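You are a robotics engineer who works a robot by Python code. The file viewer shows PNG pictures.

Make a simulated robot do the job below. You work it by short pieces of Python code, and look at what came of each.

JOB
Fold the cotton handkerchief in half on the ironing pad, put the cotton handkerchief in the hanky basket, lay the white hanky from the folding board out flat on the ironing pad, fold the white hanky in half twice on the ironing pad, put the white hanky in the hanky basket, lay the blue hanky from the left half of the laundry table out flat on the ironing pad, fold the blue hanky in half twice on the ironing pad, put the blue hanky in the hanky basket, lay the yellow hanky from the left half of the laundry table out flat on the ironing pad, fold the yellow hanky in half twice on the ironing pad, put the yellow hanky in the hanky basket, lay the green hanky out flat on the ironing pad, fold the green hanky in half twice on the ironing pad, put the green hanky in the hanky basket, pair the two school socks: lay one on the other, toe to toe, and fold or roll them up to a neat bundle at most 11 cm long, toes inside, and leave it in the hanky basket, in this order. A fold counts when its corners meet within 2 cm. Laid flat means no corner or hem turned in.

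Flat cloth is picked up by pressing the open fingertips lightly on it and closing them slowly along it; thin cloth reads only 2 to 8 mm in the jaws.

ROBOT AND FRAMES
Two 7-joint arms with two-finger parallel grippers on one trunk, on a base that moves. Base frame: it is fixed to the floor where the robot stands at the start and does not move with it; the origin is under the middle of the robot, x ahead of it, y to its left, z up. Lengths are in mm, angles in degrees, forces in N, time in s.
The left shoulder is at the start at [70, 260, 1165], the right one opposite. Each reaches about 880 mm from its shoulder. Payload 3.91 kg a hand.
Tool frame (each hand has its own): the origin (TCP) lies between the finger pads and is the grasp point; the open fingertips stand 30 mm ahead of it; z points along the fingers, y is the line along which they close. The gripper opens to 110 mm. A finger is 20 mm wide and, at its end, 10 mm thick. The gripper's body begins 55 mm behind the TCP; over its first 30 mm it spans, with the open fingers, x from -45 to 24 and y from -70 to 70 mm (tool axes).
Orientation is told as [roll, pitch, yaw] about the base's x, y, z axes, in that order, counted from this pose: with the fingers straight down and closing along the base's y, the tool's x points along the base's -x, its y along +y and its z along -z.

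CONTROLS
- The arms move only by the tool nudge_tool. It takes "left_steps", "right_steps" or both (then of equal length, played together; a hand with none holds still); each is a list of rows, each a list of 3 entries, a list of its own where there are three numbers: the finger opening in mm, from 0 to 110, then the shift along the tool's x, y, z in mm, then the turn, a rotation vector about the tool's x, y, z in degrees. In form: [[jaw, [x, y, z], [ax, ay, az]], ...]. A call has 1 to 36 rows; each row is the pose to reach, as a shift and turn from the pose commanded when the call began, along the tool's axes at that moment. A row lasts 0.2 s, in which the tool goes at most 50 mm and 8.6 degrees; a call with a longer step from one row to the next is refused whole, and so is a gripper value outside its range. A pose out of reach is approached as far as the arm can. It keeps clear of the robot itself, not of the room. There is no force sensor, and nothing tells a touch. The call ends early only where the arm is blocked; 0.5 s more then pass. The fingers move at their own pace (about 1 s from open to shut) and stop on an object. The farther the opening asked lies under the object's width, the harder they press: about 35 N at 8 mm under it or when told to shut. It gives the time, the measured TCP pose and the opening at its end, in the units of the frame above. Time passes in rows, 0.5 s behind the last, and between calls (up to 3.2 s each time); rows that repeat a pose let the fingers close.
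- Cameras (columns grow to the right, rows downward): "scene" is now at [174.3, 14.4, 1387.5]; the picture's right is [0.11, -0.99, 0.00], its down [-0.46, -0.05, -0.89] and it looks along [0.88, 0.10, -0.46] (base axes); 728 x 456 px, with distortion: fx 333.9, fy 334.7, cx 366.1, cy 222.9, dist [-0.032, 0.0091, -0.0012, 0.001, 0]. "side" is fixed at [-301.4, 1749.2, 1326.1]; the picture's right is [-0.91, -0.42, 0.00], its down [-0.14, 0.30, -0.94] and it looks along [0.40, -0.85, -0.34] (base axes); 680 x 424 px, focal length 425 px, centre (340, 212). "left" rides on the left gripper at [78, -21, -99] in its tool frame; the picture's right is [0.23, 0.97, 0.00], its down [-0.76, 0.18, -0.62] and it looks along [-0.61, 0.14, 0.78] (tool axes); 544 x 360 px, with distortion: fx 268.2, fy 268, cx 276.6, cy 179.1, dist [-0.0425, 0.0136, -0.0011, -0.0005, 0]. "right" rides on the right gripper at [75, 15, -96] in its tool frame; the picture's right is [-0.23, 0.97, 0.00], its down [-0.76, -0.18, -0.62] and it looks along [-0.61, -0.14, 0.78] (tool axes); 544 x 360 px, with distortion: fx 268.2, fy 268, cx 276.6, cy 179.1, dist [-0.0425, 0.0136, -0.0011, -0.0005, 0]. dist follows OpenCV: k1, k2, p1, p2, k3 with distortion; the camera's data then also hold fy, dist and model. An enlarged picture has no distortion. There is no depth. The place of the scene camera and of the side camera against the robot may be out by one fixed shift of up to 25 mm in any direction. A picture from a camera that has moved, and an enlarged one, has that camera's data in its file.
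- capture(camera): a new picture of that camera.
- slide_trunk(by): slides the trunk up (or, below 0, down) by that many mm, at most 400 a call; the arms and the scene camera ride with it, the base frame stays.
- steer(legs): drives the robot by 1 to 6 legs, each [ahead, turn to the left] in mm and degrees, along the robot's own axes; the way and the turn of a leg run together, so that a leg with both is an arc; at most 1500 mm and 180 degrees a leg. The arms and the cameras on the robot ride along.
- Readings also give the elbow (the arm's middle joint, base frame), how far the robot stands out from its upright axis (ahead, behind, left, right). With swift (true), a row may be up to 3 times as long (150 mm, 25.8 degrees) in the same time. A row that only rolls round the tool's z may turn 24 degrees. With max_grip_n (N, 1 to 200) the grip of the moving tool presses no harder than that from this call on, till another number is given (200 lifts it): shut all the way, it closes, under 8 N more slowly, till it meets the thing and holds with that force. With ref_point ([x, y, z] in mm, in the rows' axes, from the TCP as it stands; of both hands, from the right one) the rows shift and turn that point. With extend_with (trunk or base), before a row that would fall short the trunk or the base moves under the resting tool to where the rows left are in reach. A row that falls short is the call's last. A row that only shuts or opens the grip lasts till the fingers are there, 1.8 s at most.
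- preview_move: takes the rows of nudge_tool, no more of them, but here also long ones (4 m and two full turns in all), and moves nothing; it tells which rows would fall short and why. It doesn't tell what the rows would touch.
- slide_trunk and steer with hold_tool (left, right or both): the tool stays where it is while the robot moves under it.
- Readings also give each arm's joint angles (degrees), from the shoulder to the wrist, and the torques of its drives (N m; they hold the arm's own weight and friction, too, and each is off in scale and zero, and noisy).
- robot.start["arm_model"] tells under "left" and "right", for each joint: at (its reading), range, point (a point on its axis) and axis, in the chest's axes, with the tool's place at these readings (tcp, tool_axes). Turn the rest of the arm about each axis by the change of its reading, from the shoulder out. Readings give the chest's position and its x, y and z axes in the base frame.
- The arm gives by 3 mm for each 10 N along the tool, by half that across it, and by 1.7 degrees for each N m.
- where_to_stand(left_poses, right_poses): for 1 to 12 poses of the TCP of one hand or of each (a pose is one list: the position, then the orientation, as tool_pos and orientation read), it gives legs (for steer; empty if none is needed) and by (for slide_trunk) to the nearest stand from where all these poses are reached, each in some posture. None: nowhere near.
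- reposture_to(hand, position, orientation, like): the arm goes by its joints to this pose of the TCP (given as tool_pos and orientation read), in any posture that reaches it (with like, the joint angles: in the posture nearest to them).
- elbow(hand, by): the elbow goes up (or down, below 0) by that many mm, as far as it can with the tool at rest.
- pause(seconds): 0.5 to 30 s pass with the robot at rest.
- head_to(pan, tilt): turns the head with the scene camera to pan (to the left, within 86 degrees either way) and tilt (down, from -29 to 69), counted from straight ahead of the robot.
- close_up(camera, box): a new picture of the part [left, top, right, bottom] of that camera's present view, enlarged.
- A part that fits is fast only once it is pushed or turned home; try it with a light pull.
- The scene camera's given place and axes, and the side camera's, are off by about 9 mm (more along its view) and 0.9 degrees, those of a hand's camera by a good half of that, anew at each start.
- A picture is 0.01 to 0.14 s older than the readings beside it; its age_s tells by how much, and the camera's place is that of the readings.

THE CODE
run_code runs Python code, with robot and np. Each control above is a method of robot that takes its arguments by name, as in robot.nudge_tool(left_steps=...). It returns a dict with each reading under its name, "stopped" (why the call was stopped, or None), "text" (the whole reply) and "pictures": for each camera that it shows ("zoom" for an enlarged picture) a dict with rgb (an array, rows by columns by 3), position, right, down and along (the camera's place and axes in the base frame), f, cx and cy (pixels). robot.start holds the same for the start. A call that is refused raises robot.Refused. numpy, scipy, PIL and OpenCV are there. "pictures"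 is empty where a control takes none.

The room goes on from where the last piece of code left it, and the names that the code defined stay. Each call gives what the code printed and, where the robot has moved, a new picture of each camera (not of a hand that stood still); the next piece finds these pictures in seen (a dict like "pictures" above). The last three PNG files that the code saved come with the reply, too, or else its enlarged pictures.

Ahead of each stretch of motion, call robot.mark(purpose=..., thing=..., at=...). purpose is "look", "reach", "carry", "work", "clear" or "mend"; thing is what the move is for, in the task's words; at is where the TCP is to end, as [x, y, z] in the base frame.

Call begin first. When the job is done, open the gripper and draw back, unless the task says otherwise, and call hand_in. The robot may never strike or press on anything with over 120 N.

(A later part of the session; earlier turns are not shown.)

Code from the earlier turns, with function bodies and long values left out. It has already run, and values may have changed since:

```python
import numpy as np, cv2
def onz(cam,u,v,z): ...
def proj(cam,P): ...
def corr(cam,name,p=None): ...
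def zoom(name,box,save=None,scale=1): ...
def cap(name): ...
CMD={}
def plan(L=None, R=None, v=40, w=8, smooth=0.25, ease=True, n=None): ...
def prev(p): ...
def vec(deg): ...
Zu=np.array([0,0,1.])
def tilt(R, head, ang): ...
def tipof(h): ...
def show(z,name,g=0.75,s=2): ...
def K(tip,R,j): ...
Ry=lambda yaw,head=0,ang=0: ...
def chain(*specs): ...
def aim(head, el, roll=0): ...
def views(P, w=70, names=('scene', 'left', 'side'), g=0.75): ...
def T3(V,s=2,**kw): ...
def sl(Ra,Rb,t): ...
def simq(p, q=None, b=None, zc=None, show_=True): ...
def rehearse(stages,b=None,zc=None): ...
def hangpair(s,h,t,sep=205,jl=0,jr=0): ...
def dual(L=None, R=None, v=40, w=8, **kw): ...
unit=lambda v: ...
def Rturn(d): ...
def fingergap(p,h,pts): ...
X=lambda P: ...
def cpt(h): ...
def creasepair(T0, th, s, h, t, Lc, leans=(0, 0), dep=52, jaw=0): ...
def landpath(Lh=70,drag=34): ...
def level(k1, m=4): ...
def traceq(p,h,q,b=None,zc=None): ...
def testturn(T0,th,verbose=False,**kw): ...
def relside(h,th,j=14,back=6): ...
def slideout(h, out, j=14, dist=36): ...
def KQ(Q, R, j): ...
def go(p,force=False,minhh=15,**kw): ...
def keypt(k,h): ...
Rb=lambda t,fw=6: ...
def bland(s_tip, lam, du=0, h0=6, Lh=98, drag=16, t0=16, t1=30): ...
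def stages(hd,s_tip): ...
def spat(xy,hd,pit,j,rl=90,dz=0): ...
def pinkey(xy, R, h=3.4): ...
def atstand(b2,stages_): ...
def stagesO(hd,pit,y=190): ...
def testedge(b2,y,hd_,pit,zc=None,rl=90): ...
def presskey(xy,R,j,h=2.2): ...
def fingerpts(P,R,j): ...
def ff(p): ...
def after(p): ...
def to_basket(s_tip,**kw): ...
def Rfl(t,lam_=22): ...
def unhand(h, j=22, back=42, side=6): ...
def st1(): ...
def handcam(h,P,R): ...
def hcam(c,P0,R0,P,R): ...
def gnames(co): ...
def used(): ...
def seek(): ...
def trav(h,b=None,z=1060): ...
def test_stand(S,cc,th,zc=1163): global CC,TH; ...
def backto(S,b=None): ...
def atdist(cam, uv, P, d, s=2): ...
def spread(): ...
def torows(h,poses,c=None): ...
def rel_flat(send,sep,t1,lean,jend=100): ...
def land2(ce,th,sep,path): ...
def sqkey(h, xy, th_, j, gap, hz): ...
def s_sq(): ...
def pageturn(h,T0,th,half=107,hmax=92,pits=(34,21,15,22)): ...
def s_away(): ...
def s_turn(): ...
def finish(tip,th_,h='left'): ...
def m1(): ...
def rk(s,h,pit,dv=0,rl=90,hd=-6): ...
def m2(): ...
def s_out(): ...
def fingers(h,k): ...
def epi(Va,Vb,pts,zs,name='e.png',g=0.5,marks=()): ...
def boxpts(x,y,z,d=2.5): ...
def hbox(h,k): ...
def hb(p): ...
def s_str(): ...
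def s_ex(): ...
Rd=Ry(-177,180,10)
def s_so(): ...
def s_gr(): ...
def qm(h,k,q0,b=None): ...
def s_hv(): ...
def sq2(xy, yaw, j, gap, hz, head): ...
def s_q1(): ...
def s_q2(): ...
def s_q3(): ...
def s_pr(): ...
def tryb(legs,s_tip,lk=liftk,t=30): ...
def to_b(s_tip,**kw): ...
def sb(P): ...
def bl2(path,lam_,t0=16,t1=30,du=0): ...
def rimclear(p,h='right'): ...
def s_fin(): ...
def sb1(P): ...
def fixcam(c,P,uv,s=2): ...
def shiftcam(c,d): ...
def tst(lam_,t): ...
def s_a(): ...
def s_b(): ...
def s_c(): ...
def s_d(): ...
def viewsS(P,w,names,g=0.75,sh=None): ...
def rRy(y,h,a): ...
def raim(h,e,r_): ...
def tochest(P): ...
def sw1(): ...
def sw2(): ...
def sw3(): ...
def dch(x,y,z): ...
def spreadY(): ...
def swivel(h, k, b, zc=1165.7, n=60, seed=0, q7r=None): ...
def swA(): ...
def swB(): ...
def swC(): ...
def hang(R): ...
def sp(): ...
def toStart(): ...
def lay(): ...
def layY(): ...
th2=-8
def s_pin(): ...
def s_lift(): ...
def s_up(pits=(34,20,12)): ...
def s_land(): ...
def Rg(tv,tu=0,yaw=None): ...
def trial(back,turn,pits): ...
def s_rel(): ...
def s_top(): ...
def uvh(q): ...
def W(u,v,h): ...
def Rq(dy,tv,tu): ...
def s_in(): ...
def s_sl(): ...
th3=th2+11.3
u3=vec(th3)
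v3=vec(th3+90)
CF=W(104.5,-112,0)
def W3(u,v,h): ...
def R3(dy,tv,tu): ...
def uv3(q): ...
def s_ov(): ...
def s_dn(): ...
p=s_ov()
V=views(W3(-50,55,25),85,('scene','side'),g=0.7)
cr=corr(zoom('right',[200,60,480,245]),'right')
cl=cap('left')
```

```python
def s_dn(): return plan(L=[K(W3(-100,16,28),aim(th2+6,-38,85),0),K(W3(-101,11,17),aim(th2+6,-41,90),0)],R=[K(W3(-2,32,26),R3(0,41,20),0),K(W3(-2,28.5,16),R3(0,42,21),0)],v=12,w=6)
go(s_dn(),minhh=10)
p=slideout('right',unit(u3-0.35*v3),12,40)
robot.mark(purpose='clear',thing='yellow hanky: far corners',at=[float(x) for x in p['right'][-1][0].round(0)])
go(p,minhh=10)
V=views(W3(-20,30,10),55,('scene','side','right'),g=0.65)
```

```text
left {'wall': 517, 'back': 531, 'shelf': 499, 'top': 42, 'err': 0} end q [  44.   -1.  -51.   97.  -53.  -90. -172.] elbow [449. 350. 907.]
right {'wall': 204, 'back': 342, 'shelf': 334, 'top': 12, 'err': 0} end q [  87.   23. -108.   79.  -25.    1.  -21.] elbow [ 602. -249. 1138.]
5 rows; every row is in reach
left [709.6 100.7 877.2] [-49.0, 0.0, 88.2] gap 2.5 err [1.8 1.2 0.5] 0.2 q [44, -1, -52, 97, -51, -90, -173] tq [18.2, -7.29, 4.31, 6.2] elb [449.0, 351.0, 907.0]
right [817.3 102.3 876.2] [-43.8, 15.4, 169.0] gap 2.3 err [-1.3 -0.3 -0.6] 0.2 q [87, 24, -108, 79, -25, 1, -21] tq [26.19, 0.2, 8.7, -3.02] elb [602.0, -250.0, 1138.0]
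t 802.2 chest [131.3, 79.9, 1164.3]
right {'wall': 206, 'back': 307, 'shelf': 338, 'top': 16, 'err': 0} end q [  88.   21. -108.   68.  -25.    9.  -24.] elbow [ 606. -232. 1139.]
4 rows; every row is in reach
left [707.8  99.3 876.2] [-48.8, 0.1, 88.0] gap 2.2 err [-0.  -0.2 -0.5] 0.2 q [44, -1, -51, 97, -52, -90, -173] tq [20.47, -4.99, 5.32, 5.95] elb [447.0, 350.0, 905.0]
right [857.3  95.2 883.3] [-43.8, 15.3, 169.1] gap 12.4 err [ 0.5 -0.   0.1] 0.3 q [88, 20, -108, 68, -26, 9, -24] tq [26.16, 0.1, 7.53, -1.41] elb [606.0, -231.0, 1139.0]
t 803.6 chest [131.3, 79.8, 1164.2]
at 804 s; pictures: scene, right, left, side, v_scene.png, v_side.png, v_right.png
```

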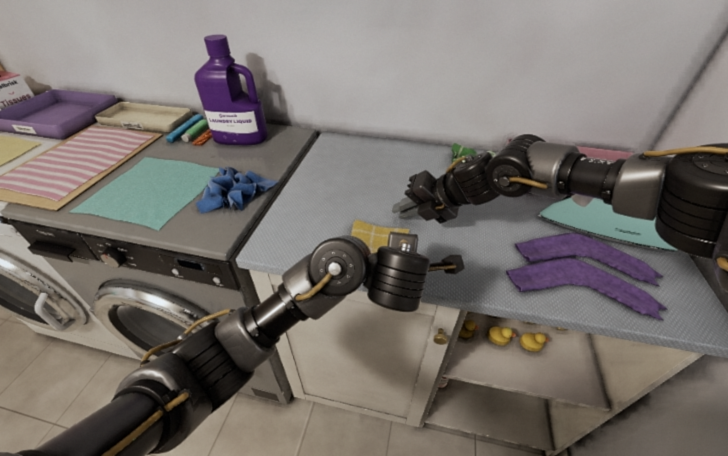

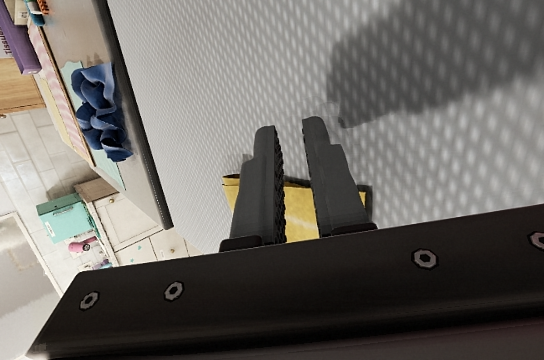

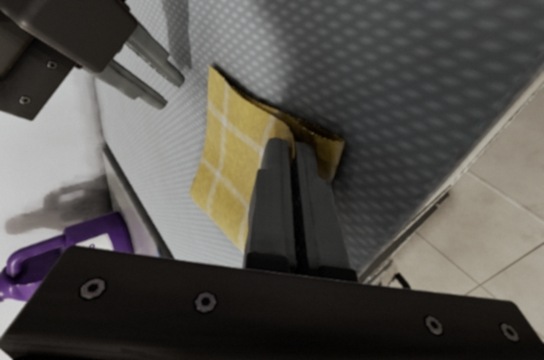

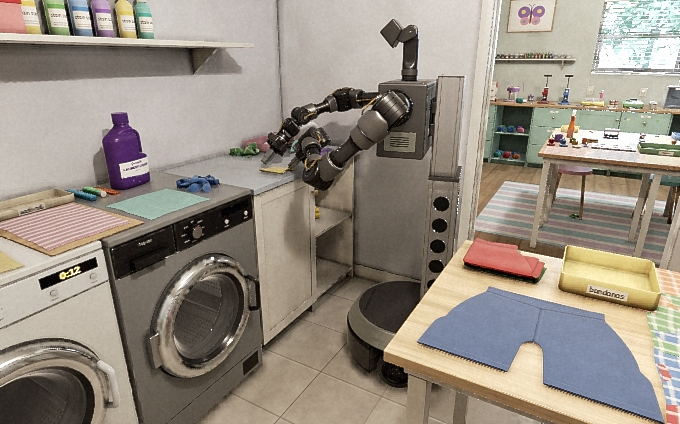

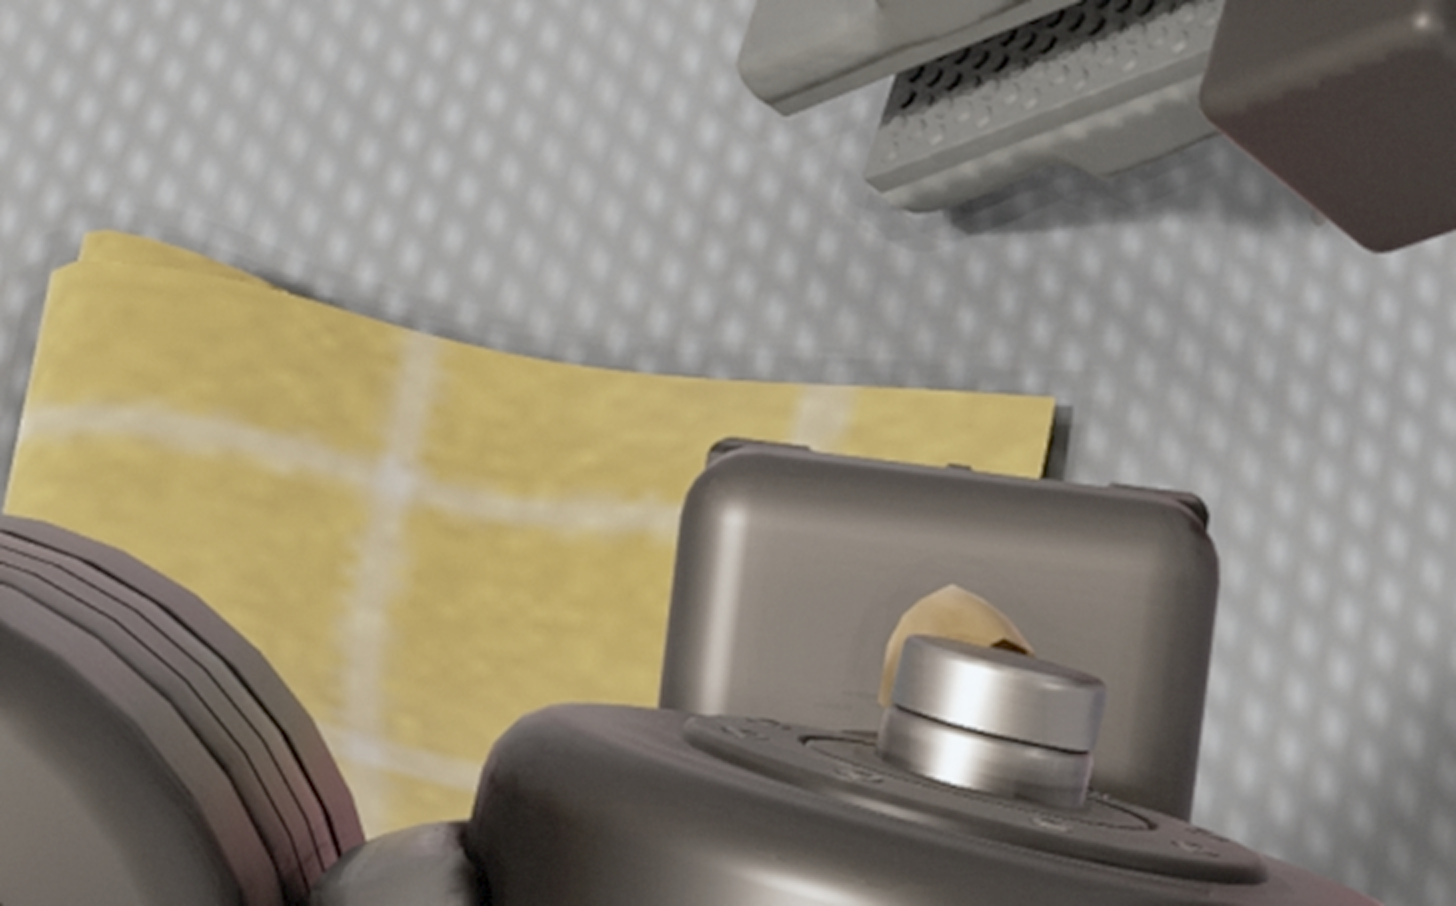

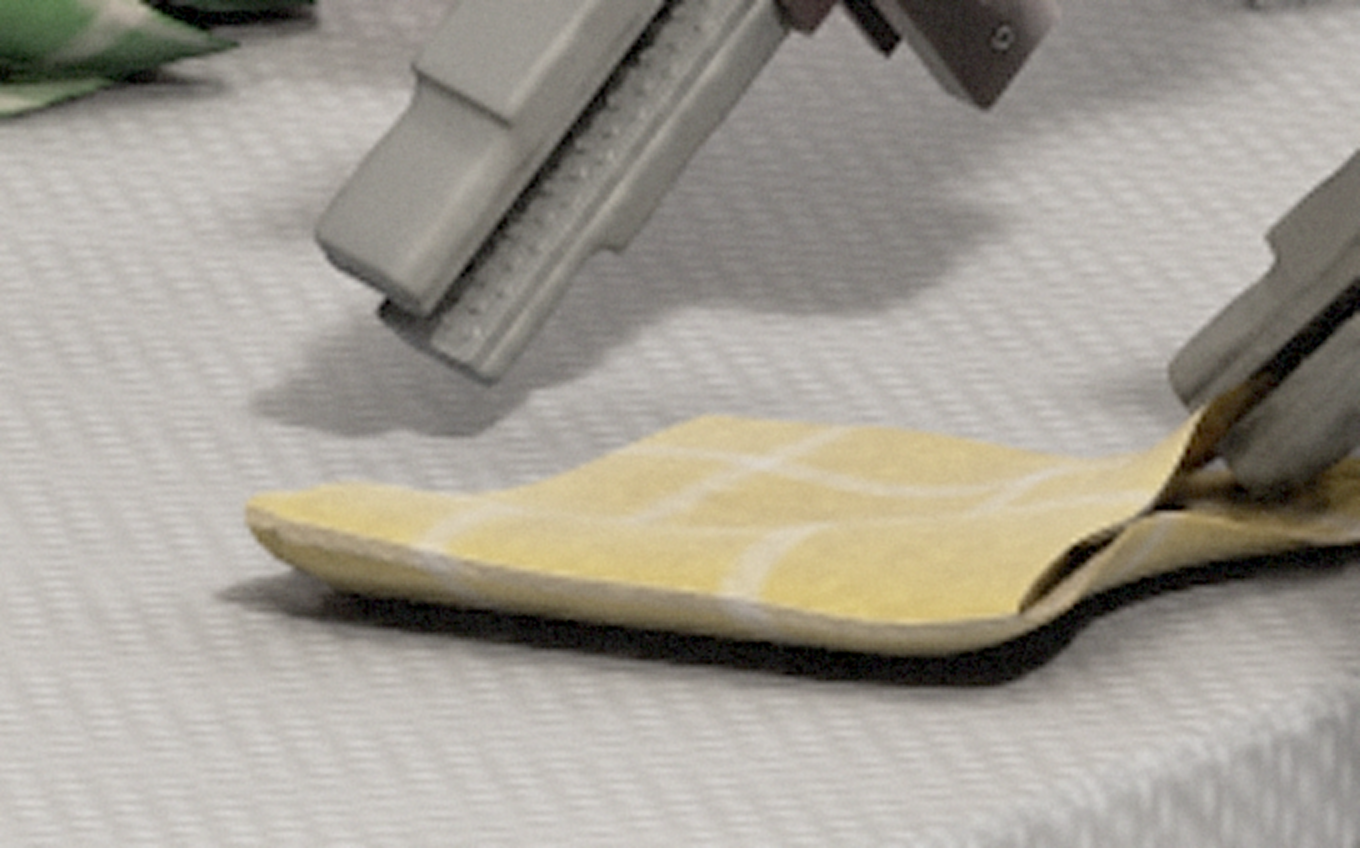

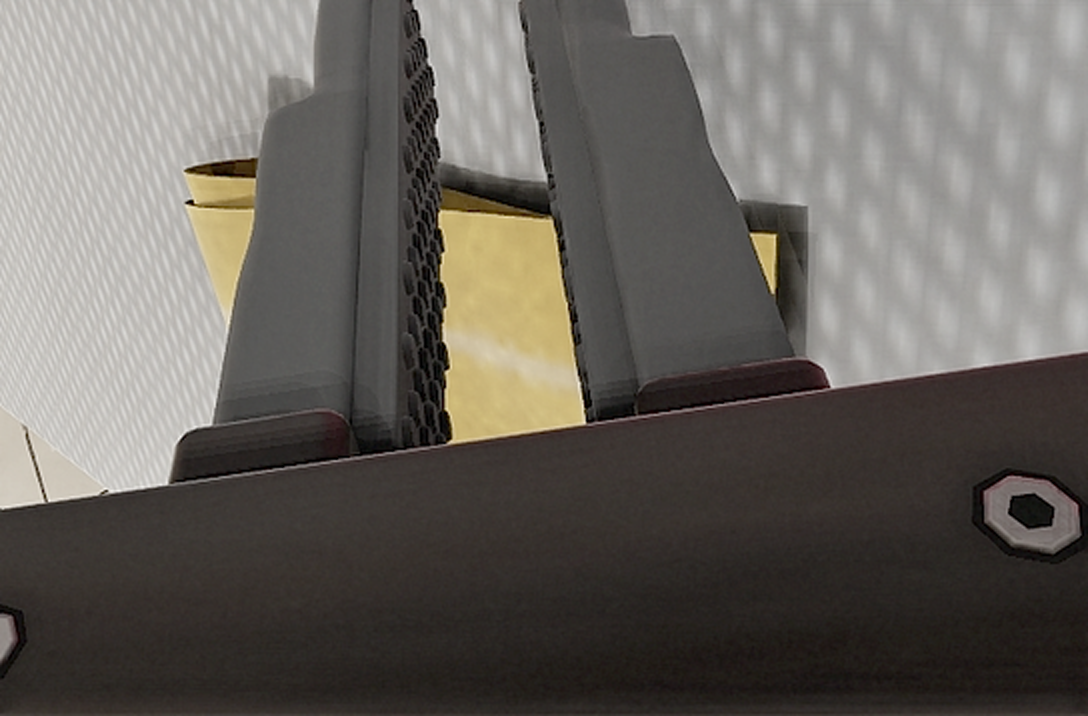

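```python
cl=corr(zoom('left',[180,50,260,103]),'left');show(cl,'l.png',0.5,2);V['left']=cl
q,e=T3(V,scene=(1055,398),right=(777,233));print('top corner',uv3(q),e)
import linecache,re
HS={int(k[4:]):''.join(v[2]) for k,v in linecache.cache.items() if re.fullmatch(r'code\d+',k) and len(v)>2}
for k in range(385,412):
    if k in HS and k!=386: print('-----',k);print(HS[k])
```

```text
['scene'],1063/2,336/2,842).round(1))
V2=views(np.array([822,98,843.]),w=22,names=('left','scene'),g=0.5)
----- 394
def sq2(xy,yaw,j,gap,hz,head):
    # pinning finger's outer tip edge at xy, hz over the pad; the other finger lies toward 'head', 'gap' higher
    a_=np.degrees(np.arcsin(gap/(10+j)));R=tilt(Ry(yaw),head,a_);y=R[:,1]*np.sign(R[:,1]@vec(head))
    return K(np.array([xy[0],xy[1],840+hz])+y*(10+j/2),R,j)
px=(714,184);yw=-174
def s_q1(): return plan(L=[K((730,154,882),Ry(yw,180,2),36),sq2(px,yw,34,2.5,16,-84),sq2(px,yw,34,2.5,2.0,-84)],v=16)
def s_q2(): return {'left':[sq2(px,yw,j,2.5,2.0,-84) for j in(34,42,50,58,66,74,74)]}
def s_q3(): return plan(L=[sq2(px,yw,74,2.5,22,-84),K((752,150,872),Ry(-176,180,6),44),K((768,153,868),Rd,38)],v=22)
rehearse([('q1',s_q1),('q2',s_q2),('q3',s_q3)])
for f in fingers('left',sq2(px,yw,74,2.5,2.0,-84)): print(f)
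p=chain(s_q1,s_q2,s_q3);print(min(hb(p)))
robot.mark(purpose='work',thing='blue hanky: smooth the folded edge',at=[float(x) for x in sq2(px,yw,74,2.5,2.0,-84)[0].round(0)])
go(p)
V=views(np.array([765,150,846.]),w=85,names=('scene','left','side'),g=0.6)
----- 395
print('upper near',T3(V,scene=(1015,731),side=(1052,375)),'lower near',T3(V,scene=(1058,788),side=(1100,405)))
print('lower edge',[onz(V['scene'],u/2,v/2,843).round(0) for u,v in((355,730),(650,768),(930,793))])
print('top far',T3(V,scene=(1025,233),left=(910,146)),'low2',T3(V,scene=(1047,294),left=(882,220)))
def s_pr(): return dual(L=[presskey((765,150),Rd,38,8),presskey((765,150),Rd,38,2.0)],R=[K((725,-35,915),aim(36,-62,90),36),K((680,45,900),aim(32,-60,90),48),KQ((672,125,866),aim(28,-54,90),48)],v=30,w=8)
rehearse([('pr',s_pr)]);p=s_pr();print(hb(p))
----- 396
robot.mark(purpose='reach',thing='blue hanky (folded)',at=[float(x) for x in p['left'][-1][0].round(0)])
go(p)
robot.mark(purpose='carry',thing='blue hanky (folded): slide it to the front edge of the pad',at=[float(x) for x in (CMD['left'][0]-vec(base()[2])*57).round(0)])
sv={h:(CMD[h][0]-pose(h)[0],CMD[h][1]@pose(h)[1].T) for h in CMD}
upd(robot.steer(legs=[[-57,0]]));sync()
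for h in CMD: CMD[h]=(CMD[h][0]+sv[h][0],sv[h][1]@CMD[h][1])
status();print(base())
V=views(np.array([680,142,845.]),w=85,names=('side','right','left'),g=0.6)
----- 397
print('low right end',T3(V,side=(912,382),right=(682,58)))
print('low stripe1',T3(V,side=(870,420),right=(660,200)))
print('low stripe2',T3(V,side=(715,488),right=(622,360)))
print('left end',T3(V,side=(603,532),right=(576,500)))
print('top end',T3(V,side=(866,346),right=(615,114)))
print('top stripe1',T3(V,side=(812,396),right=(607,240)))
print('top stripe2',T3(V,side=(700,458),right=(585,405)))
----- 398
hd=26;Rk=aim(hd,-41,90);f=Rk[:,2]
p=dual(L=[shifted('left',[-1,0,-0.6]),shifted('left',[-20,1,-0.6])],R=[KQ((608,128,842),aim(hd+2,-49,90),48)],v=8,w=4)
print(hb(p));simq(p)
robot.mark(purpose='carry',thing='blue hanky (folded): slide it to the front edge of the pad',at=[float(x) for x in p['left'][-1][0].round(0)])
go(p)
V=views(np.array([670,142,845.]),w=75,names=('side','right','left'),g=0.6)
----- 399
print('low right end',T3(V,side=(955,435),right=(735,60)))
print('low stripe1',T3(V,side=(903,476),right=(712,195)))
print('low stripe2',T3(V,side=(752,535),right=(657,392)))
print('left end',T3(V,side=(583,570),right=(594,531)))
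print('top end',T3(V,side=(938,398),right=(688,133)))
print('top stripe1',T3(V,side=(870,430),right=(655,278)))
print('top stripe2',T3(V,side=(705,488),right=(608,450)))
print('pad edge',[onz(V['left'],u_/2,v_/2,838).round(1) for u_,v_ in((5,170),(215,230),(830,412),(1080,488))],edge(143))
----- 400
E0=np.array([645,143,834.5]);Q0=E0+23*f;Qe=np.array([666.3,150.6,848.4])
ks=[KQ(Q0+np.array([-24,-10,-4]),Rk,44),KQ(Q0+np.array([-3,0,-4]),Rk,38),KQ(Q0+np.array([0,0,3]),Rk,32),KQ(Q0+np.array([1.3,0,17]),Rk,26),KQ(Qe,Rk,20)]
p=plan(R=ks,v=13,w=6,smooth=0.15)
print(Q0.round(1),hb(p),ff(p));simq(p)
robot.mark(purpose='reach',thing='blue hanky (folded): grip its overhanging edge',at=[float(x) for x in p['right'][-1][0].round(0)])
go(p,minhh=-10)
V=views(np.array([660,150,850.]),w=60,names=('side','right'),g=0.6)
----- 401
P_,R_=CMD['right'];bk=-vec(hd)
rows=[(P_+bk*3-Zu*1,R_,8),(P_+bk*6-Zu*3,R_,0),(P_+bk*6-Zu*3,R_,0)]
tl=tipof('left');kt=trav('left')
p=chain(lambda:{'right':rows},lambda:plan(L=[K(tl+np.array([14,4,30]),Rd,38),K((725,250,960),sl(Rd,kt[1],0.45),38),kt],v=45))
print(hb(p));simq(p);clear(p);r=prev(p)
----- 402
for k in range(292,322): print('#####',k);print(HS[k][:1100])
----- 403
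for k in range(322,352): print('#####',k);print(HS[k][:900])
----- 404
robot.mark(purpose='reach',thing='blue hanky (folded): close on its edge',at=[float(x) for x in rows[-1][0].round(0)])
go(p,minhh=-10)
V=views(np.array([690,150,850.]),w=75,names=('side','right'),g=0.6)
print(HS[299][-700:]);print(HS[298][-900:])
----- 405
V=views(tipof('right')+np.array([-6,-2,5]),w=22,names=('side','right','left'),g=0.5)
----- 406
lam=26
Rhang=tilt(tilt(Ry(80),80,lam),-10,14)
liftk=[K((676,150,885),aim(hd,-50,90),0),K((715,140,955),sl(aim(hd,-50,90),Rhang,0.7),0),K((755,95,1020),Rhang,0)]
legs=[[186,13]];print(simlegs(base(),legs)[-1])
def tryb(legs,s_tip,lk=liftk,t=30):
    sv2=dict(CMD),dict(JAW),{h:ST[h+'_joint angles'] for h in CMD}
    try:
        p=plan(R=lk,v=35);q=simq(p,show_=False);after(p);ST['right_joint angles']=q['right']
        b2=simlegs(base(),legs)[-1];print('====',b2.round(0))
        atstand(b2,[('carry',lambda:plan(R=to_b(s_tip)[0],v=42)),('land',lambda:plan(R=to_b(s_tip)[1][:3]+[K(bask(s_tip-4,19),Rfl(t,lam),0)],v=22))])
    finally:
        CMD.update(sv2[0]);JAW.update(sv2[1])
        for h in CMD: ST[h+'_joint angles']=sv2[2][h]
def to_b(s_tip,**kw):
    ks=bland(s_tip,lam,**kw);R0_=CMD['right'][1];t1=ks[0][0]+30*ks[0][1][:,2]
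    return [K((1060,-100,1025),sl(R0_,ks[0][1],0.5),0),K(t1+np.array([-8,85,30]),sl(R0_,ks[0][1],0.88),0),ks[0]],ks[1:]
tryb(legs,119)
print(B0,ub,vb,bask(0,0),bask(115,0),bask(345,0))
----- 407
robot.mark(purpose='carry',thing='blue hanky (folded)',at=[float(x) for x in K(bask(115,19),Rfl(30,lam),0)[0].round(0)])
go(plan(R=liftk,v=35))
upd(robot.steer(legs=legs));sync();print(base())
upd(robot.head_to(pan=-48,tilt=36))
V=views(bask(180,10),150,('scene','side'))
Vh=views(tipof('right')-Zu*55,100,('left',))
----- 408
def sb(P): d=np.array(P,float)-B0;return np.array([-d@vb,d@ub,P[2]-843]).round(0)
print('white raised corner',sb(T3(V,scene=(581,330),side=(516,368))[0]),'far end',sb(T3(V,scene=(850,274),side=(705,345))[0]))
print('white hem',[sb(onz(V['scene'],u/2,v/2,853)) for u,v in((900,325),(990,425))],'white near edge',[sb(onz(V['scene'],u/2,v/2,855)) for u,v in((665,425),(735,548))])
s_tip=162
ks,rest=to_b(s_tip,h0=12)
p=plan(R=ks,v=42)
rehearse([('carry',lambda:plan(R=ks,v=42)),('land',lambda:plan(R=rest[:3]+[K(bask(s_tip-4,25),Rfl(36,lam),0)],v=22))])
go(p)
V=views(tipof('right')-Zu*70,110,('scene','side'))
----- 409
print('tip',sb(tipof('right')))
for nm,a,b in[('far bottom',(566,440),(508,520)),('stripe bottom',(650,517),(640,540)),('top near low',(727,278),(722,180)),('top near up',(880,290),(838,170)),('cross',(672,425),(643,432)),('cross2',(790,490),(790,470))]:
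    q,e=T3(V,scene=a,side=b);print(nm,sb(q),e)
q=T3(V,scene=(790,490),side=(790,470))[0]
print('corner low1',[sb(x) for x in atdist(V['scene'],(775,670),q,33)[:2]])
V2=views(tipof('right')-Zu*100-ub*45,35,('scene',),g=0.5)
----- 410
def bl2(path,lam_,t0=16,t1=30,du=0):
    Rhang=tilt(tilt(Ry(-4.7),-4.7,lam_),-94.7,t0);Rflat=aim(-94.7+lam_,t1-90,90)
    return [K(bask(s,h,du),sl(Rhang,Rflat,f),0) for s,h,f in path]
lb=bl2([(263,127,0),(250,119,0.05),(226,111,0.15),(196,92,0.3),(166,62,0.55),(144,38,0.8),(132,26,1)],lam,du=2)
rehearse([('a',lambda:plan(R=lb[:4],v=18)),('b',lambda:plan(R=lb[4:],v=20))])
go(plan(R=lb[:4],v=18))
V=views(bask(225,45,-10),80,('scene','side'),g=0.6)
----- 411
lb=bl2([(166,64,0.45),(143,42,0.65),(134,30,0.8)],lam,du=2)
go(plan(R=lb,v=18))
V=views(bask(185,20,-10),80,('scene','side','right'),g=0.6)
at 804 s; pictures: l.png
```

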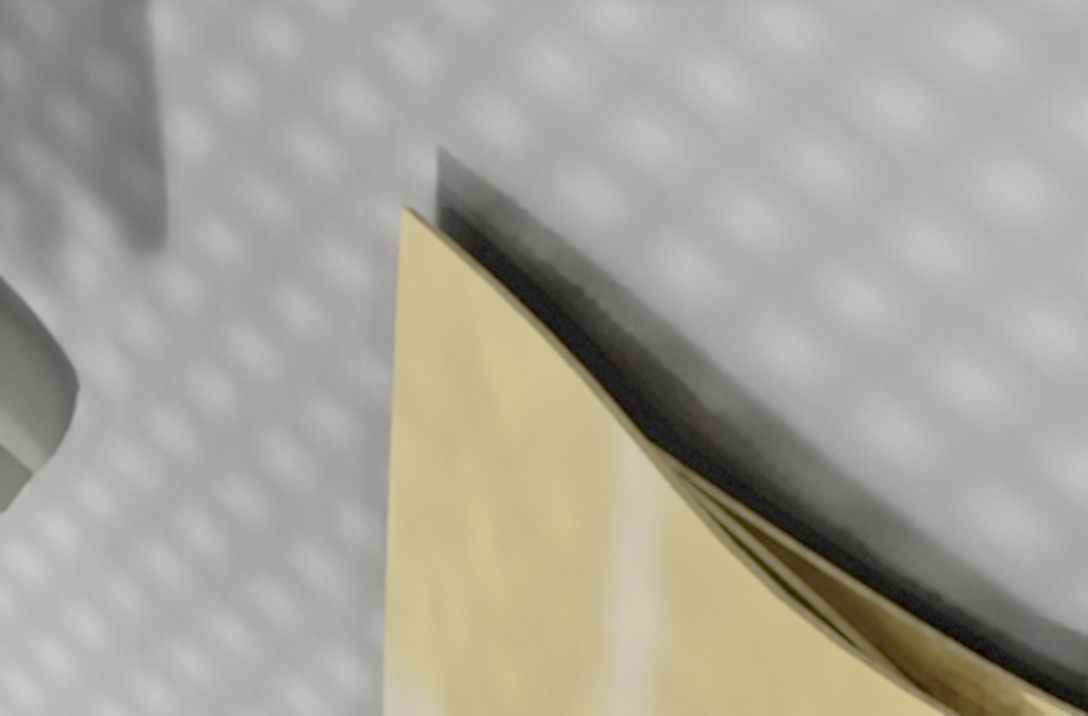

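```python
for kw in[dict(scene=(1055,398),right=(777,233)),dict(scene=(1055,398),left=(403,208)),dict(right=(777,233),left=(403,208))]:
    q,e=T3(V,**kw);print('top corner',uv3(q),e)
print('fold far end inner',uv3(T3(V,scene=(92,233),right=(186,171))[0]),'outer',uv3(T3(V,scene=(52,270),right=(187,204))[0]))
print((proj(cl,np.array([W3(0,-1.4,1.7),W3(1.3,1.5,1)]))*2).round(0))
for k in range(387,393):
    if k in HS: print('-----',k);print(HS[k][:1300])
```

```text
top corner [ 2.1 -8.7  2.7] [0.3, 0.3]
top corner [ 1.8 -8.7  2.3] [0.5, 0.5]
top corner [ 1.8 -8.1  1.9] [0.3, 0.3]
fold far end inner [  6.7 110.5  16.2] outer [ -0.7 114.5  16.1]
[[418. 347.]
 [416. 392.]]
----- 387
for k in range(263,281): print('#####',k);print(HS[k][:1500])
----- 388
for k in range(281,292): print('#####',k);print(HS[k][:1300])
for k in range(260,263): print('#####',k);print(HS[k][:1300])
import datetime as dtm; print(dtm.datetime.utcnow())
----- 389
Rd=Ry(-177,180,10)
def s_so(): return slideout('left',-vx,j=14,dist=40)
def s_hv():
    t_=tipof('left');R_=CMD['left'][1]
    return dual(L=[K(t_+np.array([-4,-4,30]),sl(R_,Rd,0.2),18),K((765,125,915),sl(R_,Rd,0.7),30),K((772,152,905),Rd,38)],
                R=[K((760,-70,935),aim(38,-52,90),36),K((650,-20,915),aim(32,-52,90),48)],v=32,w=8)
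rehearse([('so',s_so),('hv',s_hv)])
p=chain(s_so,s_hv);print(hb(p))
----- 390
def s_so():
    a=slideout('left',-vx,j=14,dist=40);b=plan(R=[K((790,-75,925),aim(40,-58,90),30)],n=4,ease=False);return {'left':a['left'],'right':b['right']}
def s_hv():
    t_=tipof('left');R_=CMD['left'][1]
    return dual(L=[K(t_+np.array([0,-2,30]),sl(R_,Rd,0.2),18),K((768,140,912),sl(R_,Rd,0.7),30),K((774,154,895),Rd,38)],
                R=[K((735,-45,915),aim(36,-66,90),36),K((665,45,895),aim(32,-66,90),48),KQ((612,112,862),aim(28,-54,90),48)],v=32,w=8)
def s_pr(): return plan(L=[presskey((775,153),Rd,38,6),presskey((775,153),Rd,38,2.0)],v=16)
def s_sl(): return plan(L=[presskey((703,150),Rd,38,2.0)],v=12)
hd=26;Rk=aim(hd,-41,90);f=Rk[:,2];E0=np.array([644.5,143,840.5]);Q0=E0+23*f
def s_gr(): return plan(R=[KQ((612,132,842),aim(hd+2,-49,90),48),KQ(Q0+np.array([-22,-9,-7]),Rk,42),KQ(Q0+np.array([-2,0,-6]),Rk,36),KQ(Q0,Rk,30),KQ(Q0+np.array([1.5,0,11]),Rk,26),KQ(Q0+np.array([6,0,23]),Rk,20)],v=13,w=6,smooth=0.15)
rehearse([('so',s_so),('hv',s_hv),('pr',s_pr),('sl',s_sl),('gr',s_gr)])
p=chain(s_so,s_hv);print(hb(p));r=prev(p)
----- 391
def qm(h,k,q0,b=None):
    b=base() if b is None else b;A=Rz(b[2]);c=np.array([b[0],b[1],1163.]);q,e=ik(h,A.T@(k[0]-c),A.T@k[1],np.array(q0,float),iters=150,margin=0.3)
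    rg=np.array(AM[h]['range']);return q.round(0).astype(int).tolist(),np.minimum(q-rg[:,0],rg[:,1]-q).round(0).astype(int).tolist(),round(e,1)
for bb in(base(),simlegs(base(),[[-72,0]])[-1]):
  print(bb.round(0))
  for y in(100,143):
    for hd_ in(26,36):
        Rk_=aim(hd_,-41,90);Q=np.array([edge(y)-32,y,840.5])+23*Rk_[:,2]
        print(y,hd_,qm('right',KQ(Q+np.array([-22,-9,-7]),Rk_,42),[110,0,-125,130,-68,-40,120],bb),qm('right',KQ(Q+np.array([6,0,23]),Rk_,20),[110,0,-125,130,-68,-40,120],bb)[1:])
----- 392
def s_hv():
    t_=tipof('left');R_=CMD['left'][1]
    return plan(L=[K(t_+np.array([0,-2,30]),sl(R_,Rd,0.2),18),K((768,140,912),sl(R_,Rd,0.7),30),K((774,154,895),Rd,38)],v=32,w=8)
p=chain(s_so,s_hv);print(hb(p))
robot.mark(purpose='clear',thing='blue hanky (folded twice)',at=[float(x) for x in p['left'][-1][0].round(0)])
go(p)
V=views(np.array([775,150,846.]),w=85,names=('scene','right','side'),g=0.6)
at 804 s; pictures: none, as the robot has not moved
```

```python
def s_so():
    a=slideout('left',unit(-v3-0.7*u3),j=12,dist=34);b=plan(R=[K(tipof('right')+np.array([0,-75,45]),sl(CMD['right'][1],aim(40,-55,90),0.35),20)],n=4,ease=False);return {'left':a['left'],'right':b['right']}
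def s_hv():
    t_=tipof('left');R_=CMD['left'][1]
    return dual(L=[K(t_+np.array([2,4,34]),sl(R_,Rd,0.2),18),K((765,150,925),sl(R_,Rd,0.7),30),K((785,165,915),Rd,38)],
                R=[K((800,-60,930),aim(42,-55,90),30),K((720,-45,915),aim(30,-50,90),40)],v=32,w=8)
rehearse([('so',s_so),('hv',s_hv)]);p=chain(s_so,s_hv);print(hb(p));_=prev(p)
```

```text
so 4 rows, hh 73
left {'wall': 487, 'back': 528, 'shelf': 507, 'top': 42, 'err': 0} end q [  43.   -5.  -52.   97.  -54.  -94. -171.] elbow [446. 322. 906.]
right {'wall': 160, 'back': 310, 'shelf': 307, 'top': 32, 'err': 0} end q [  93.   30. -105.   79.  -34.    3.  -10.] elbow [ 591. -293. 1173.]
   left margin [109, 18, 95, 47, 30, 21, 0] err 0.2
   right margin [77, 46, 40, 65, 50, 108, 151] err 0.5
hv 15 rows, hh 14
left {'wall': 484, 'back': 337, 'shelf': 267, 'top': 60, 'err': 24} end q [  78.  -20.    8.   17.  -32. -109. -133.] elbow [ 538.  264. 1123.]
right {'wall': 68, 'back': 324, 'shelf': 308, 'top': 75, 'err': 0} end q [  97.   44. -103.  124.  -55.  -33.   49.] elbow [ 550. -375. 1193.]
   left margin [92, 0, 100, 15, 27, 0, 0] err 24.4
   right margin [72, 54, 43, 20, 29, 82, 123] err 0.4
nearest at end [ 761.   93. 1016.] [ 697.   -7. 1025.]
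[70, 79, 90, 97, 82, 57, 38, 23, 15, 17, 20, 46, 70, 68, 80, 93, 101, 112, 119]
19 rows; left hand would fall short: row 7, 8, 9, 10, 11, 12, 13, 14, 15, 16, 17, 18, 19 (row 7: the arm would meet the robot's body; short by 15.0 mm and 9.0 degrees; another posture of the arm reaches the last pose; with extend_with the robot looks for a place from which the rows are in reach)
at 804 s; pictures: scene, side
```

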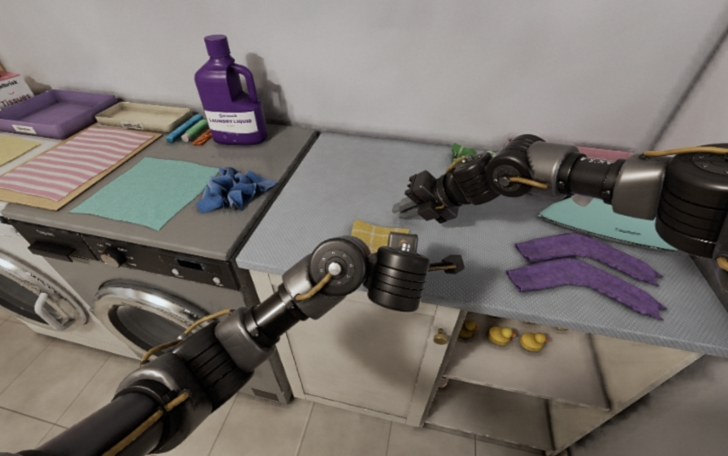

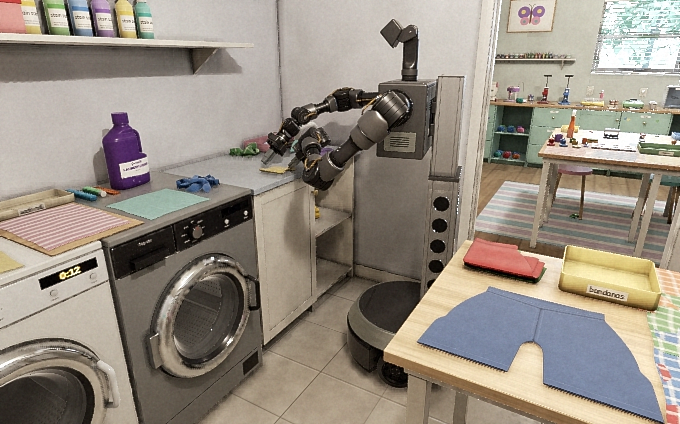

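```python
def s_so():
    a=slideout('left',unit(-v3-0.7*u3),j=12,dist=32);b=plan(R=[K(tipof('right')+np.array([0,-65,45]),sl(CMD['right'][1],aim(40,-55,90),0.25),20)],n=4,ease=False);return {'left':a['left'],'right':b['right']}
def s_hv():
    t_=tipof('left')
    return dual(L=[K(t_+np.array([4,14,36]),aim(-4,-36,76),16),K((735,165,925),aim(-10,-30,40),24),K((745,235,945),aim(-22,-40,5),38)],
                R=[K((800,-40,935),aim(48,-54,90),30),K((715,0,915),aim(34,-48,90),40),K((665,95,880),aim(26,-42,90),44)],v=34,w=8)
rehearse([('so',s_so),('hv',s_hv)]);p=chain(s_so,s_hv);print(hb(p));_=prev(p)
```

```text
so 4 rows, hh 73
left {'wall': 489, 'back': 528, 'shelf': 507, 'top': 42, 'err': 0} end q [  44.   -5.  -52.   97.  -54.  -93. -171.] elbow [446. 323. 906.]
right {'wall': 165, 'back': 309, 'shelf': 307, 'top': 31, 'err': 0} end q [  93.   29. -105.   78.  -33.    5.  -14.] elbow [ 593. -287. 1172.]
   left margin [110, 18, 95, 47, 30, 22, 0] err 0.2
   right margin [77, 46, 40, 66, 51, 108, 151] err 0.5
hv 11 rows, hh 79
left {'wall': 496, 'back': 527, 'shelf': 408, 'top': 59, 'err': 25} end q [  29.  -23.    9.  112.  -47.  -93. -172.] elbow [383. 229. 873.]
right {'wall': 82, 'back': 327, 'shelf': 309, 'top': 77, 'err': 0} end q [  95.   11. -111.  125.  -74.  -55.   94.] elbow [ 611. -170. 1185.]
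   left margin [92, 0, 96, 30, 29, 22, 0] err 25.1
   right margin [72, 34, 36, 18, 10, 60, 78] err 0.2
nearest at end [656. 195. 997.] [631. 128. 989.]
[69, 78, 88, 97, 90, 83, 90, 98, 87, 78, 86, 82, 67, 69, 72]
15 rows; left hand would fall short: row 12, 13, 14, 15 (row 12: the arm would meet the robot's body; short by 7.0 mm and 3.0 degrees; another posture of the arm reaches the last pose; with extend_with the robot looks for a place from which the rows are in reach)
at 804 s; pictures: scene, side
```

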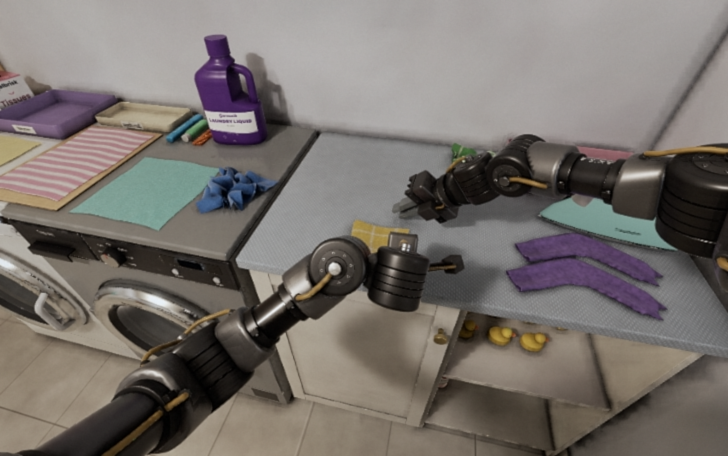

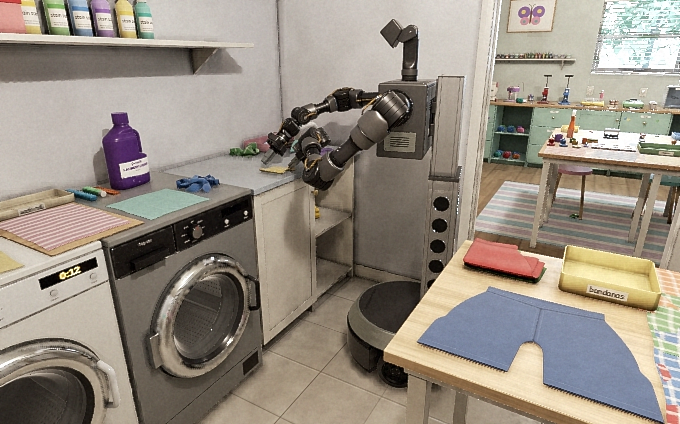

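```python
def s_hv():
    t_=tipof('left')
    return dual(L=[K(t_+np.array([6,16,40]),aim(-4,-35,80),16),K((750,190,965),aim(-8,-26,56),26)],
                R=[K((800,-40,935),aim(48,-54,90),30),K((735,-15,915),aim(36,-48,90),40)],v=34,w=8)
rehearse([('so',s_so),('hv',s_hv)]);p=chain(s_so,s_hv);print(hb(p))
robot.mark(purpose='clear',thing='yellow hanky (folded twice)',at=[float(x) for x in p['left'][-1][0].round(0)])
go(p)
V=views(W3(-65,50,8),75,('scene','side','right'),g=0.65)
```

```text
so 4 rows, hh 73
left {'wall': 489, 'back': 528, 'shelf': 507, 'top': 42, 'err': 0} end q [  44.   -5.  -52.   97.  -54.  -93. -171.] elbow [446. 323. 906.]
right {'wall': 165, 'back': 309, 'shelf': 307, 'top': 31, 'err': 0} end q [  93.   29. -105.   78.  -33.    5.  -14.] elbow [ 593. -287. 1172.]
   left margin [110, 18, 95, 47, 30, 22, 0] err 0.2
   right margin [77, 46, 40, 66, 51, 108, 151] err 0.5
hv 7 rows, hh 95
left {'wall': 497, 'back': 544, 'shelf': 448, 'top': 59, 'err': 0} end q [  44.   12.  -41.  115.  -45.  -81. -156.] elbow [436. 440. 910.]
right {'wall': 78, 'back': 326, 'shelf': 309, 'top': 77, 'err': 0} end q [  95.   43. -102.  120.  -49.  -31.   38.] elbow [ 556. -366. 1184.]
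   left margin [110, 19, 95, 29, 31, 22, 3] err 0.4
   right margin [72, 55, 42, 24, 35, 84, 134] err 0.0
nearest at end [ 662.  109. 1059.] [ 697.   13. 1036.]
[69, 78, 88, 97, 92, 86, 95, 108, 106, 103, 105]
right {'wall': 78, 'back': 309, 'shelf': 307, 'top': 31, 'err': 0} end q [  95.   43. -102.  120.  -49.  -31.   38.] elbow [ 556. -366. 1184.]
left {'wall': 489, 'back': 528, 'shelf': 448, 'top': 42, 'err': 0} end q [  44.   12.  -41.  115.  -45.  -81. -156.] elbow [436. 440. 910.]
11 rows; every row is in reach
left [723.7 193.8 977.7] [-59.6, 30.3, 98.5] gap 26.2 err [ 0.4  0.  -0.5] 0.2 q [47, 12, -41, 115, -58, -81, -142] tq [21.63, -0.58, 5.31, 4.61] elb [448.0, 441.0, 924.0]
right [719.2 -26.5 937.2] [-41.9, -0.2, 126.2] gap 40.3 err [ 0.4  0.3 -0.1] 0.3 q [96, 42, -103, 119, -48, -30, 38] tq [20.19, -0.79, 7.64, -0.7] elb [556.0, -366.0, 1187.0]
t 806.4 chest [131.3, 79.9, 1164.2]
at 806 s; pictures: scene, right, left, side, v_scene.png, v_side.png, v_right.png
```

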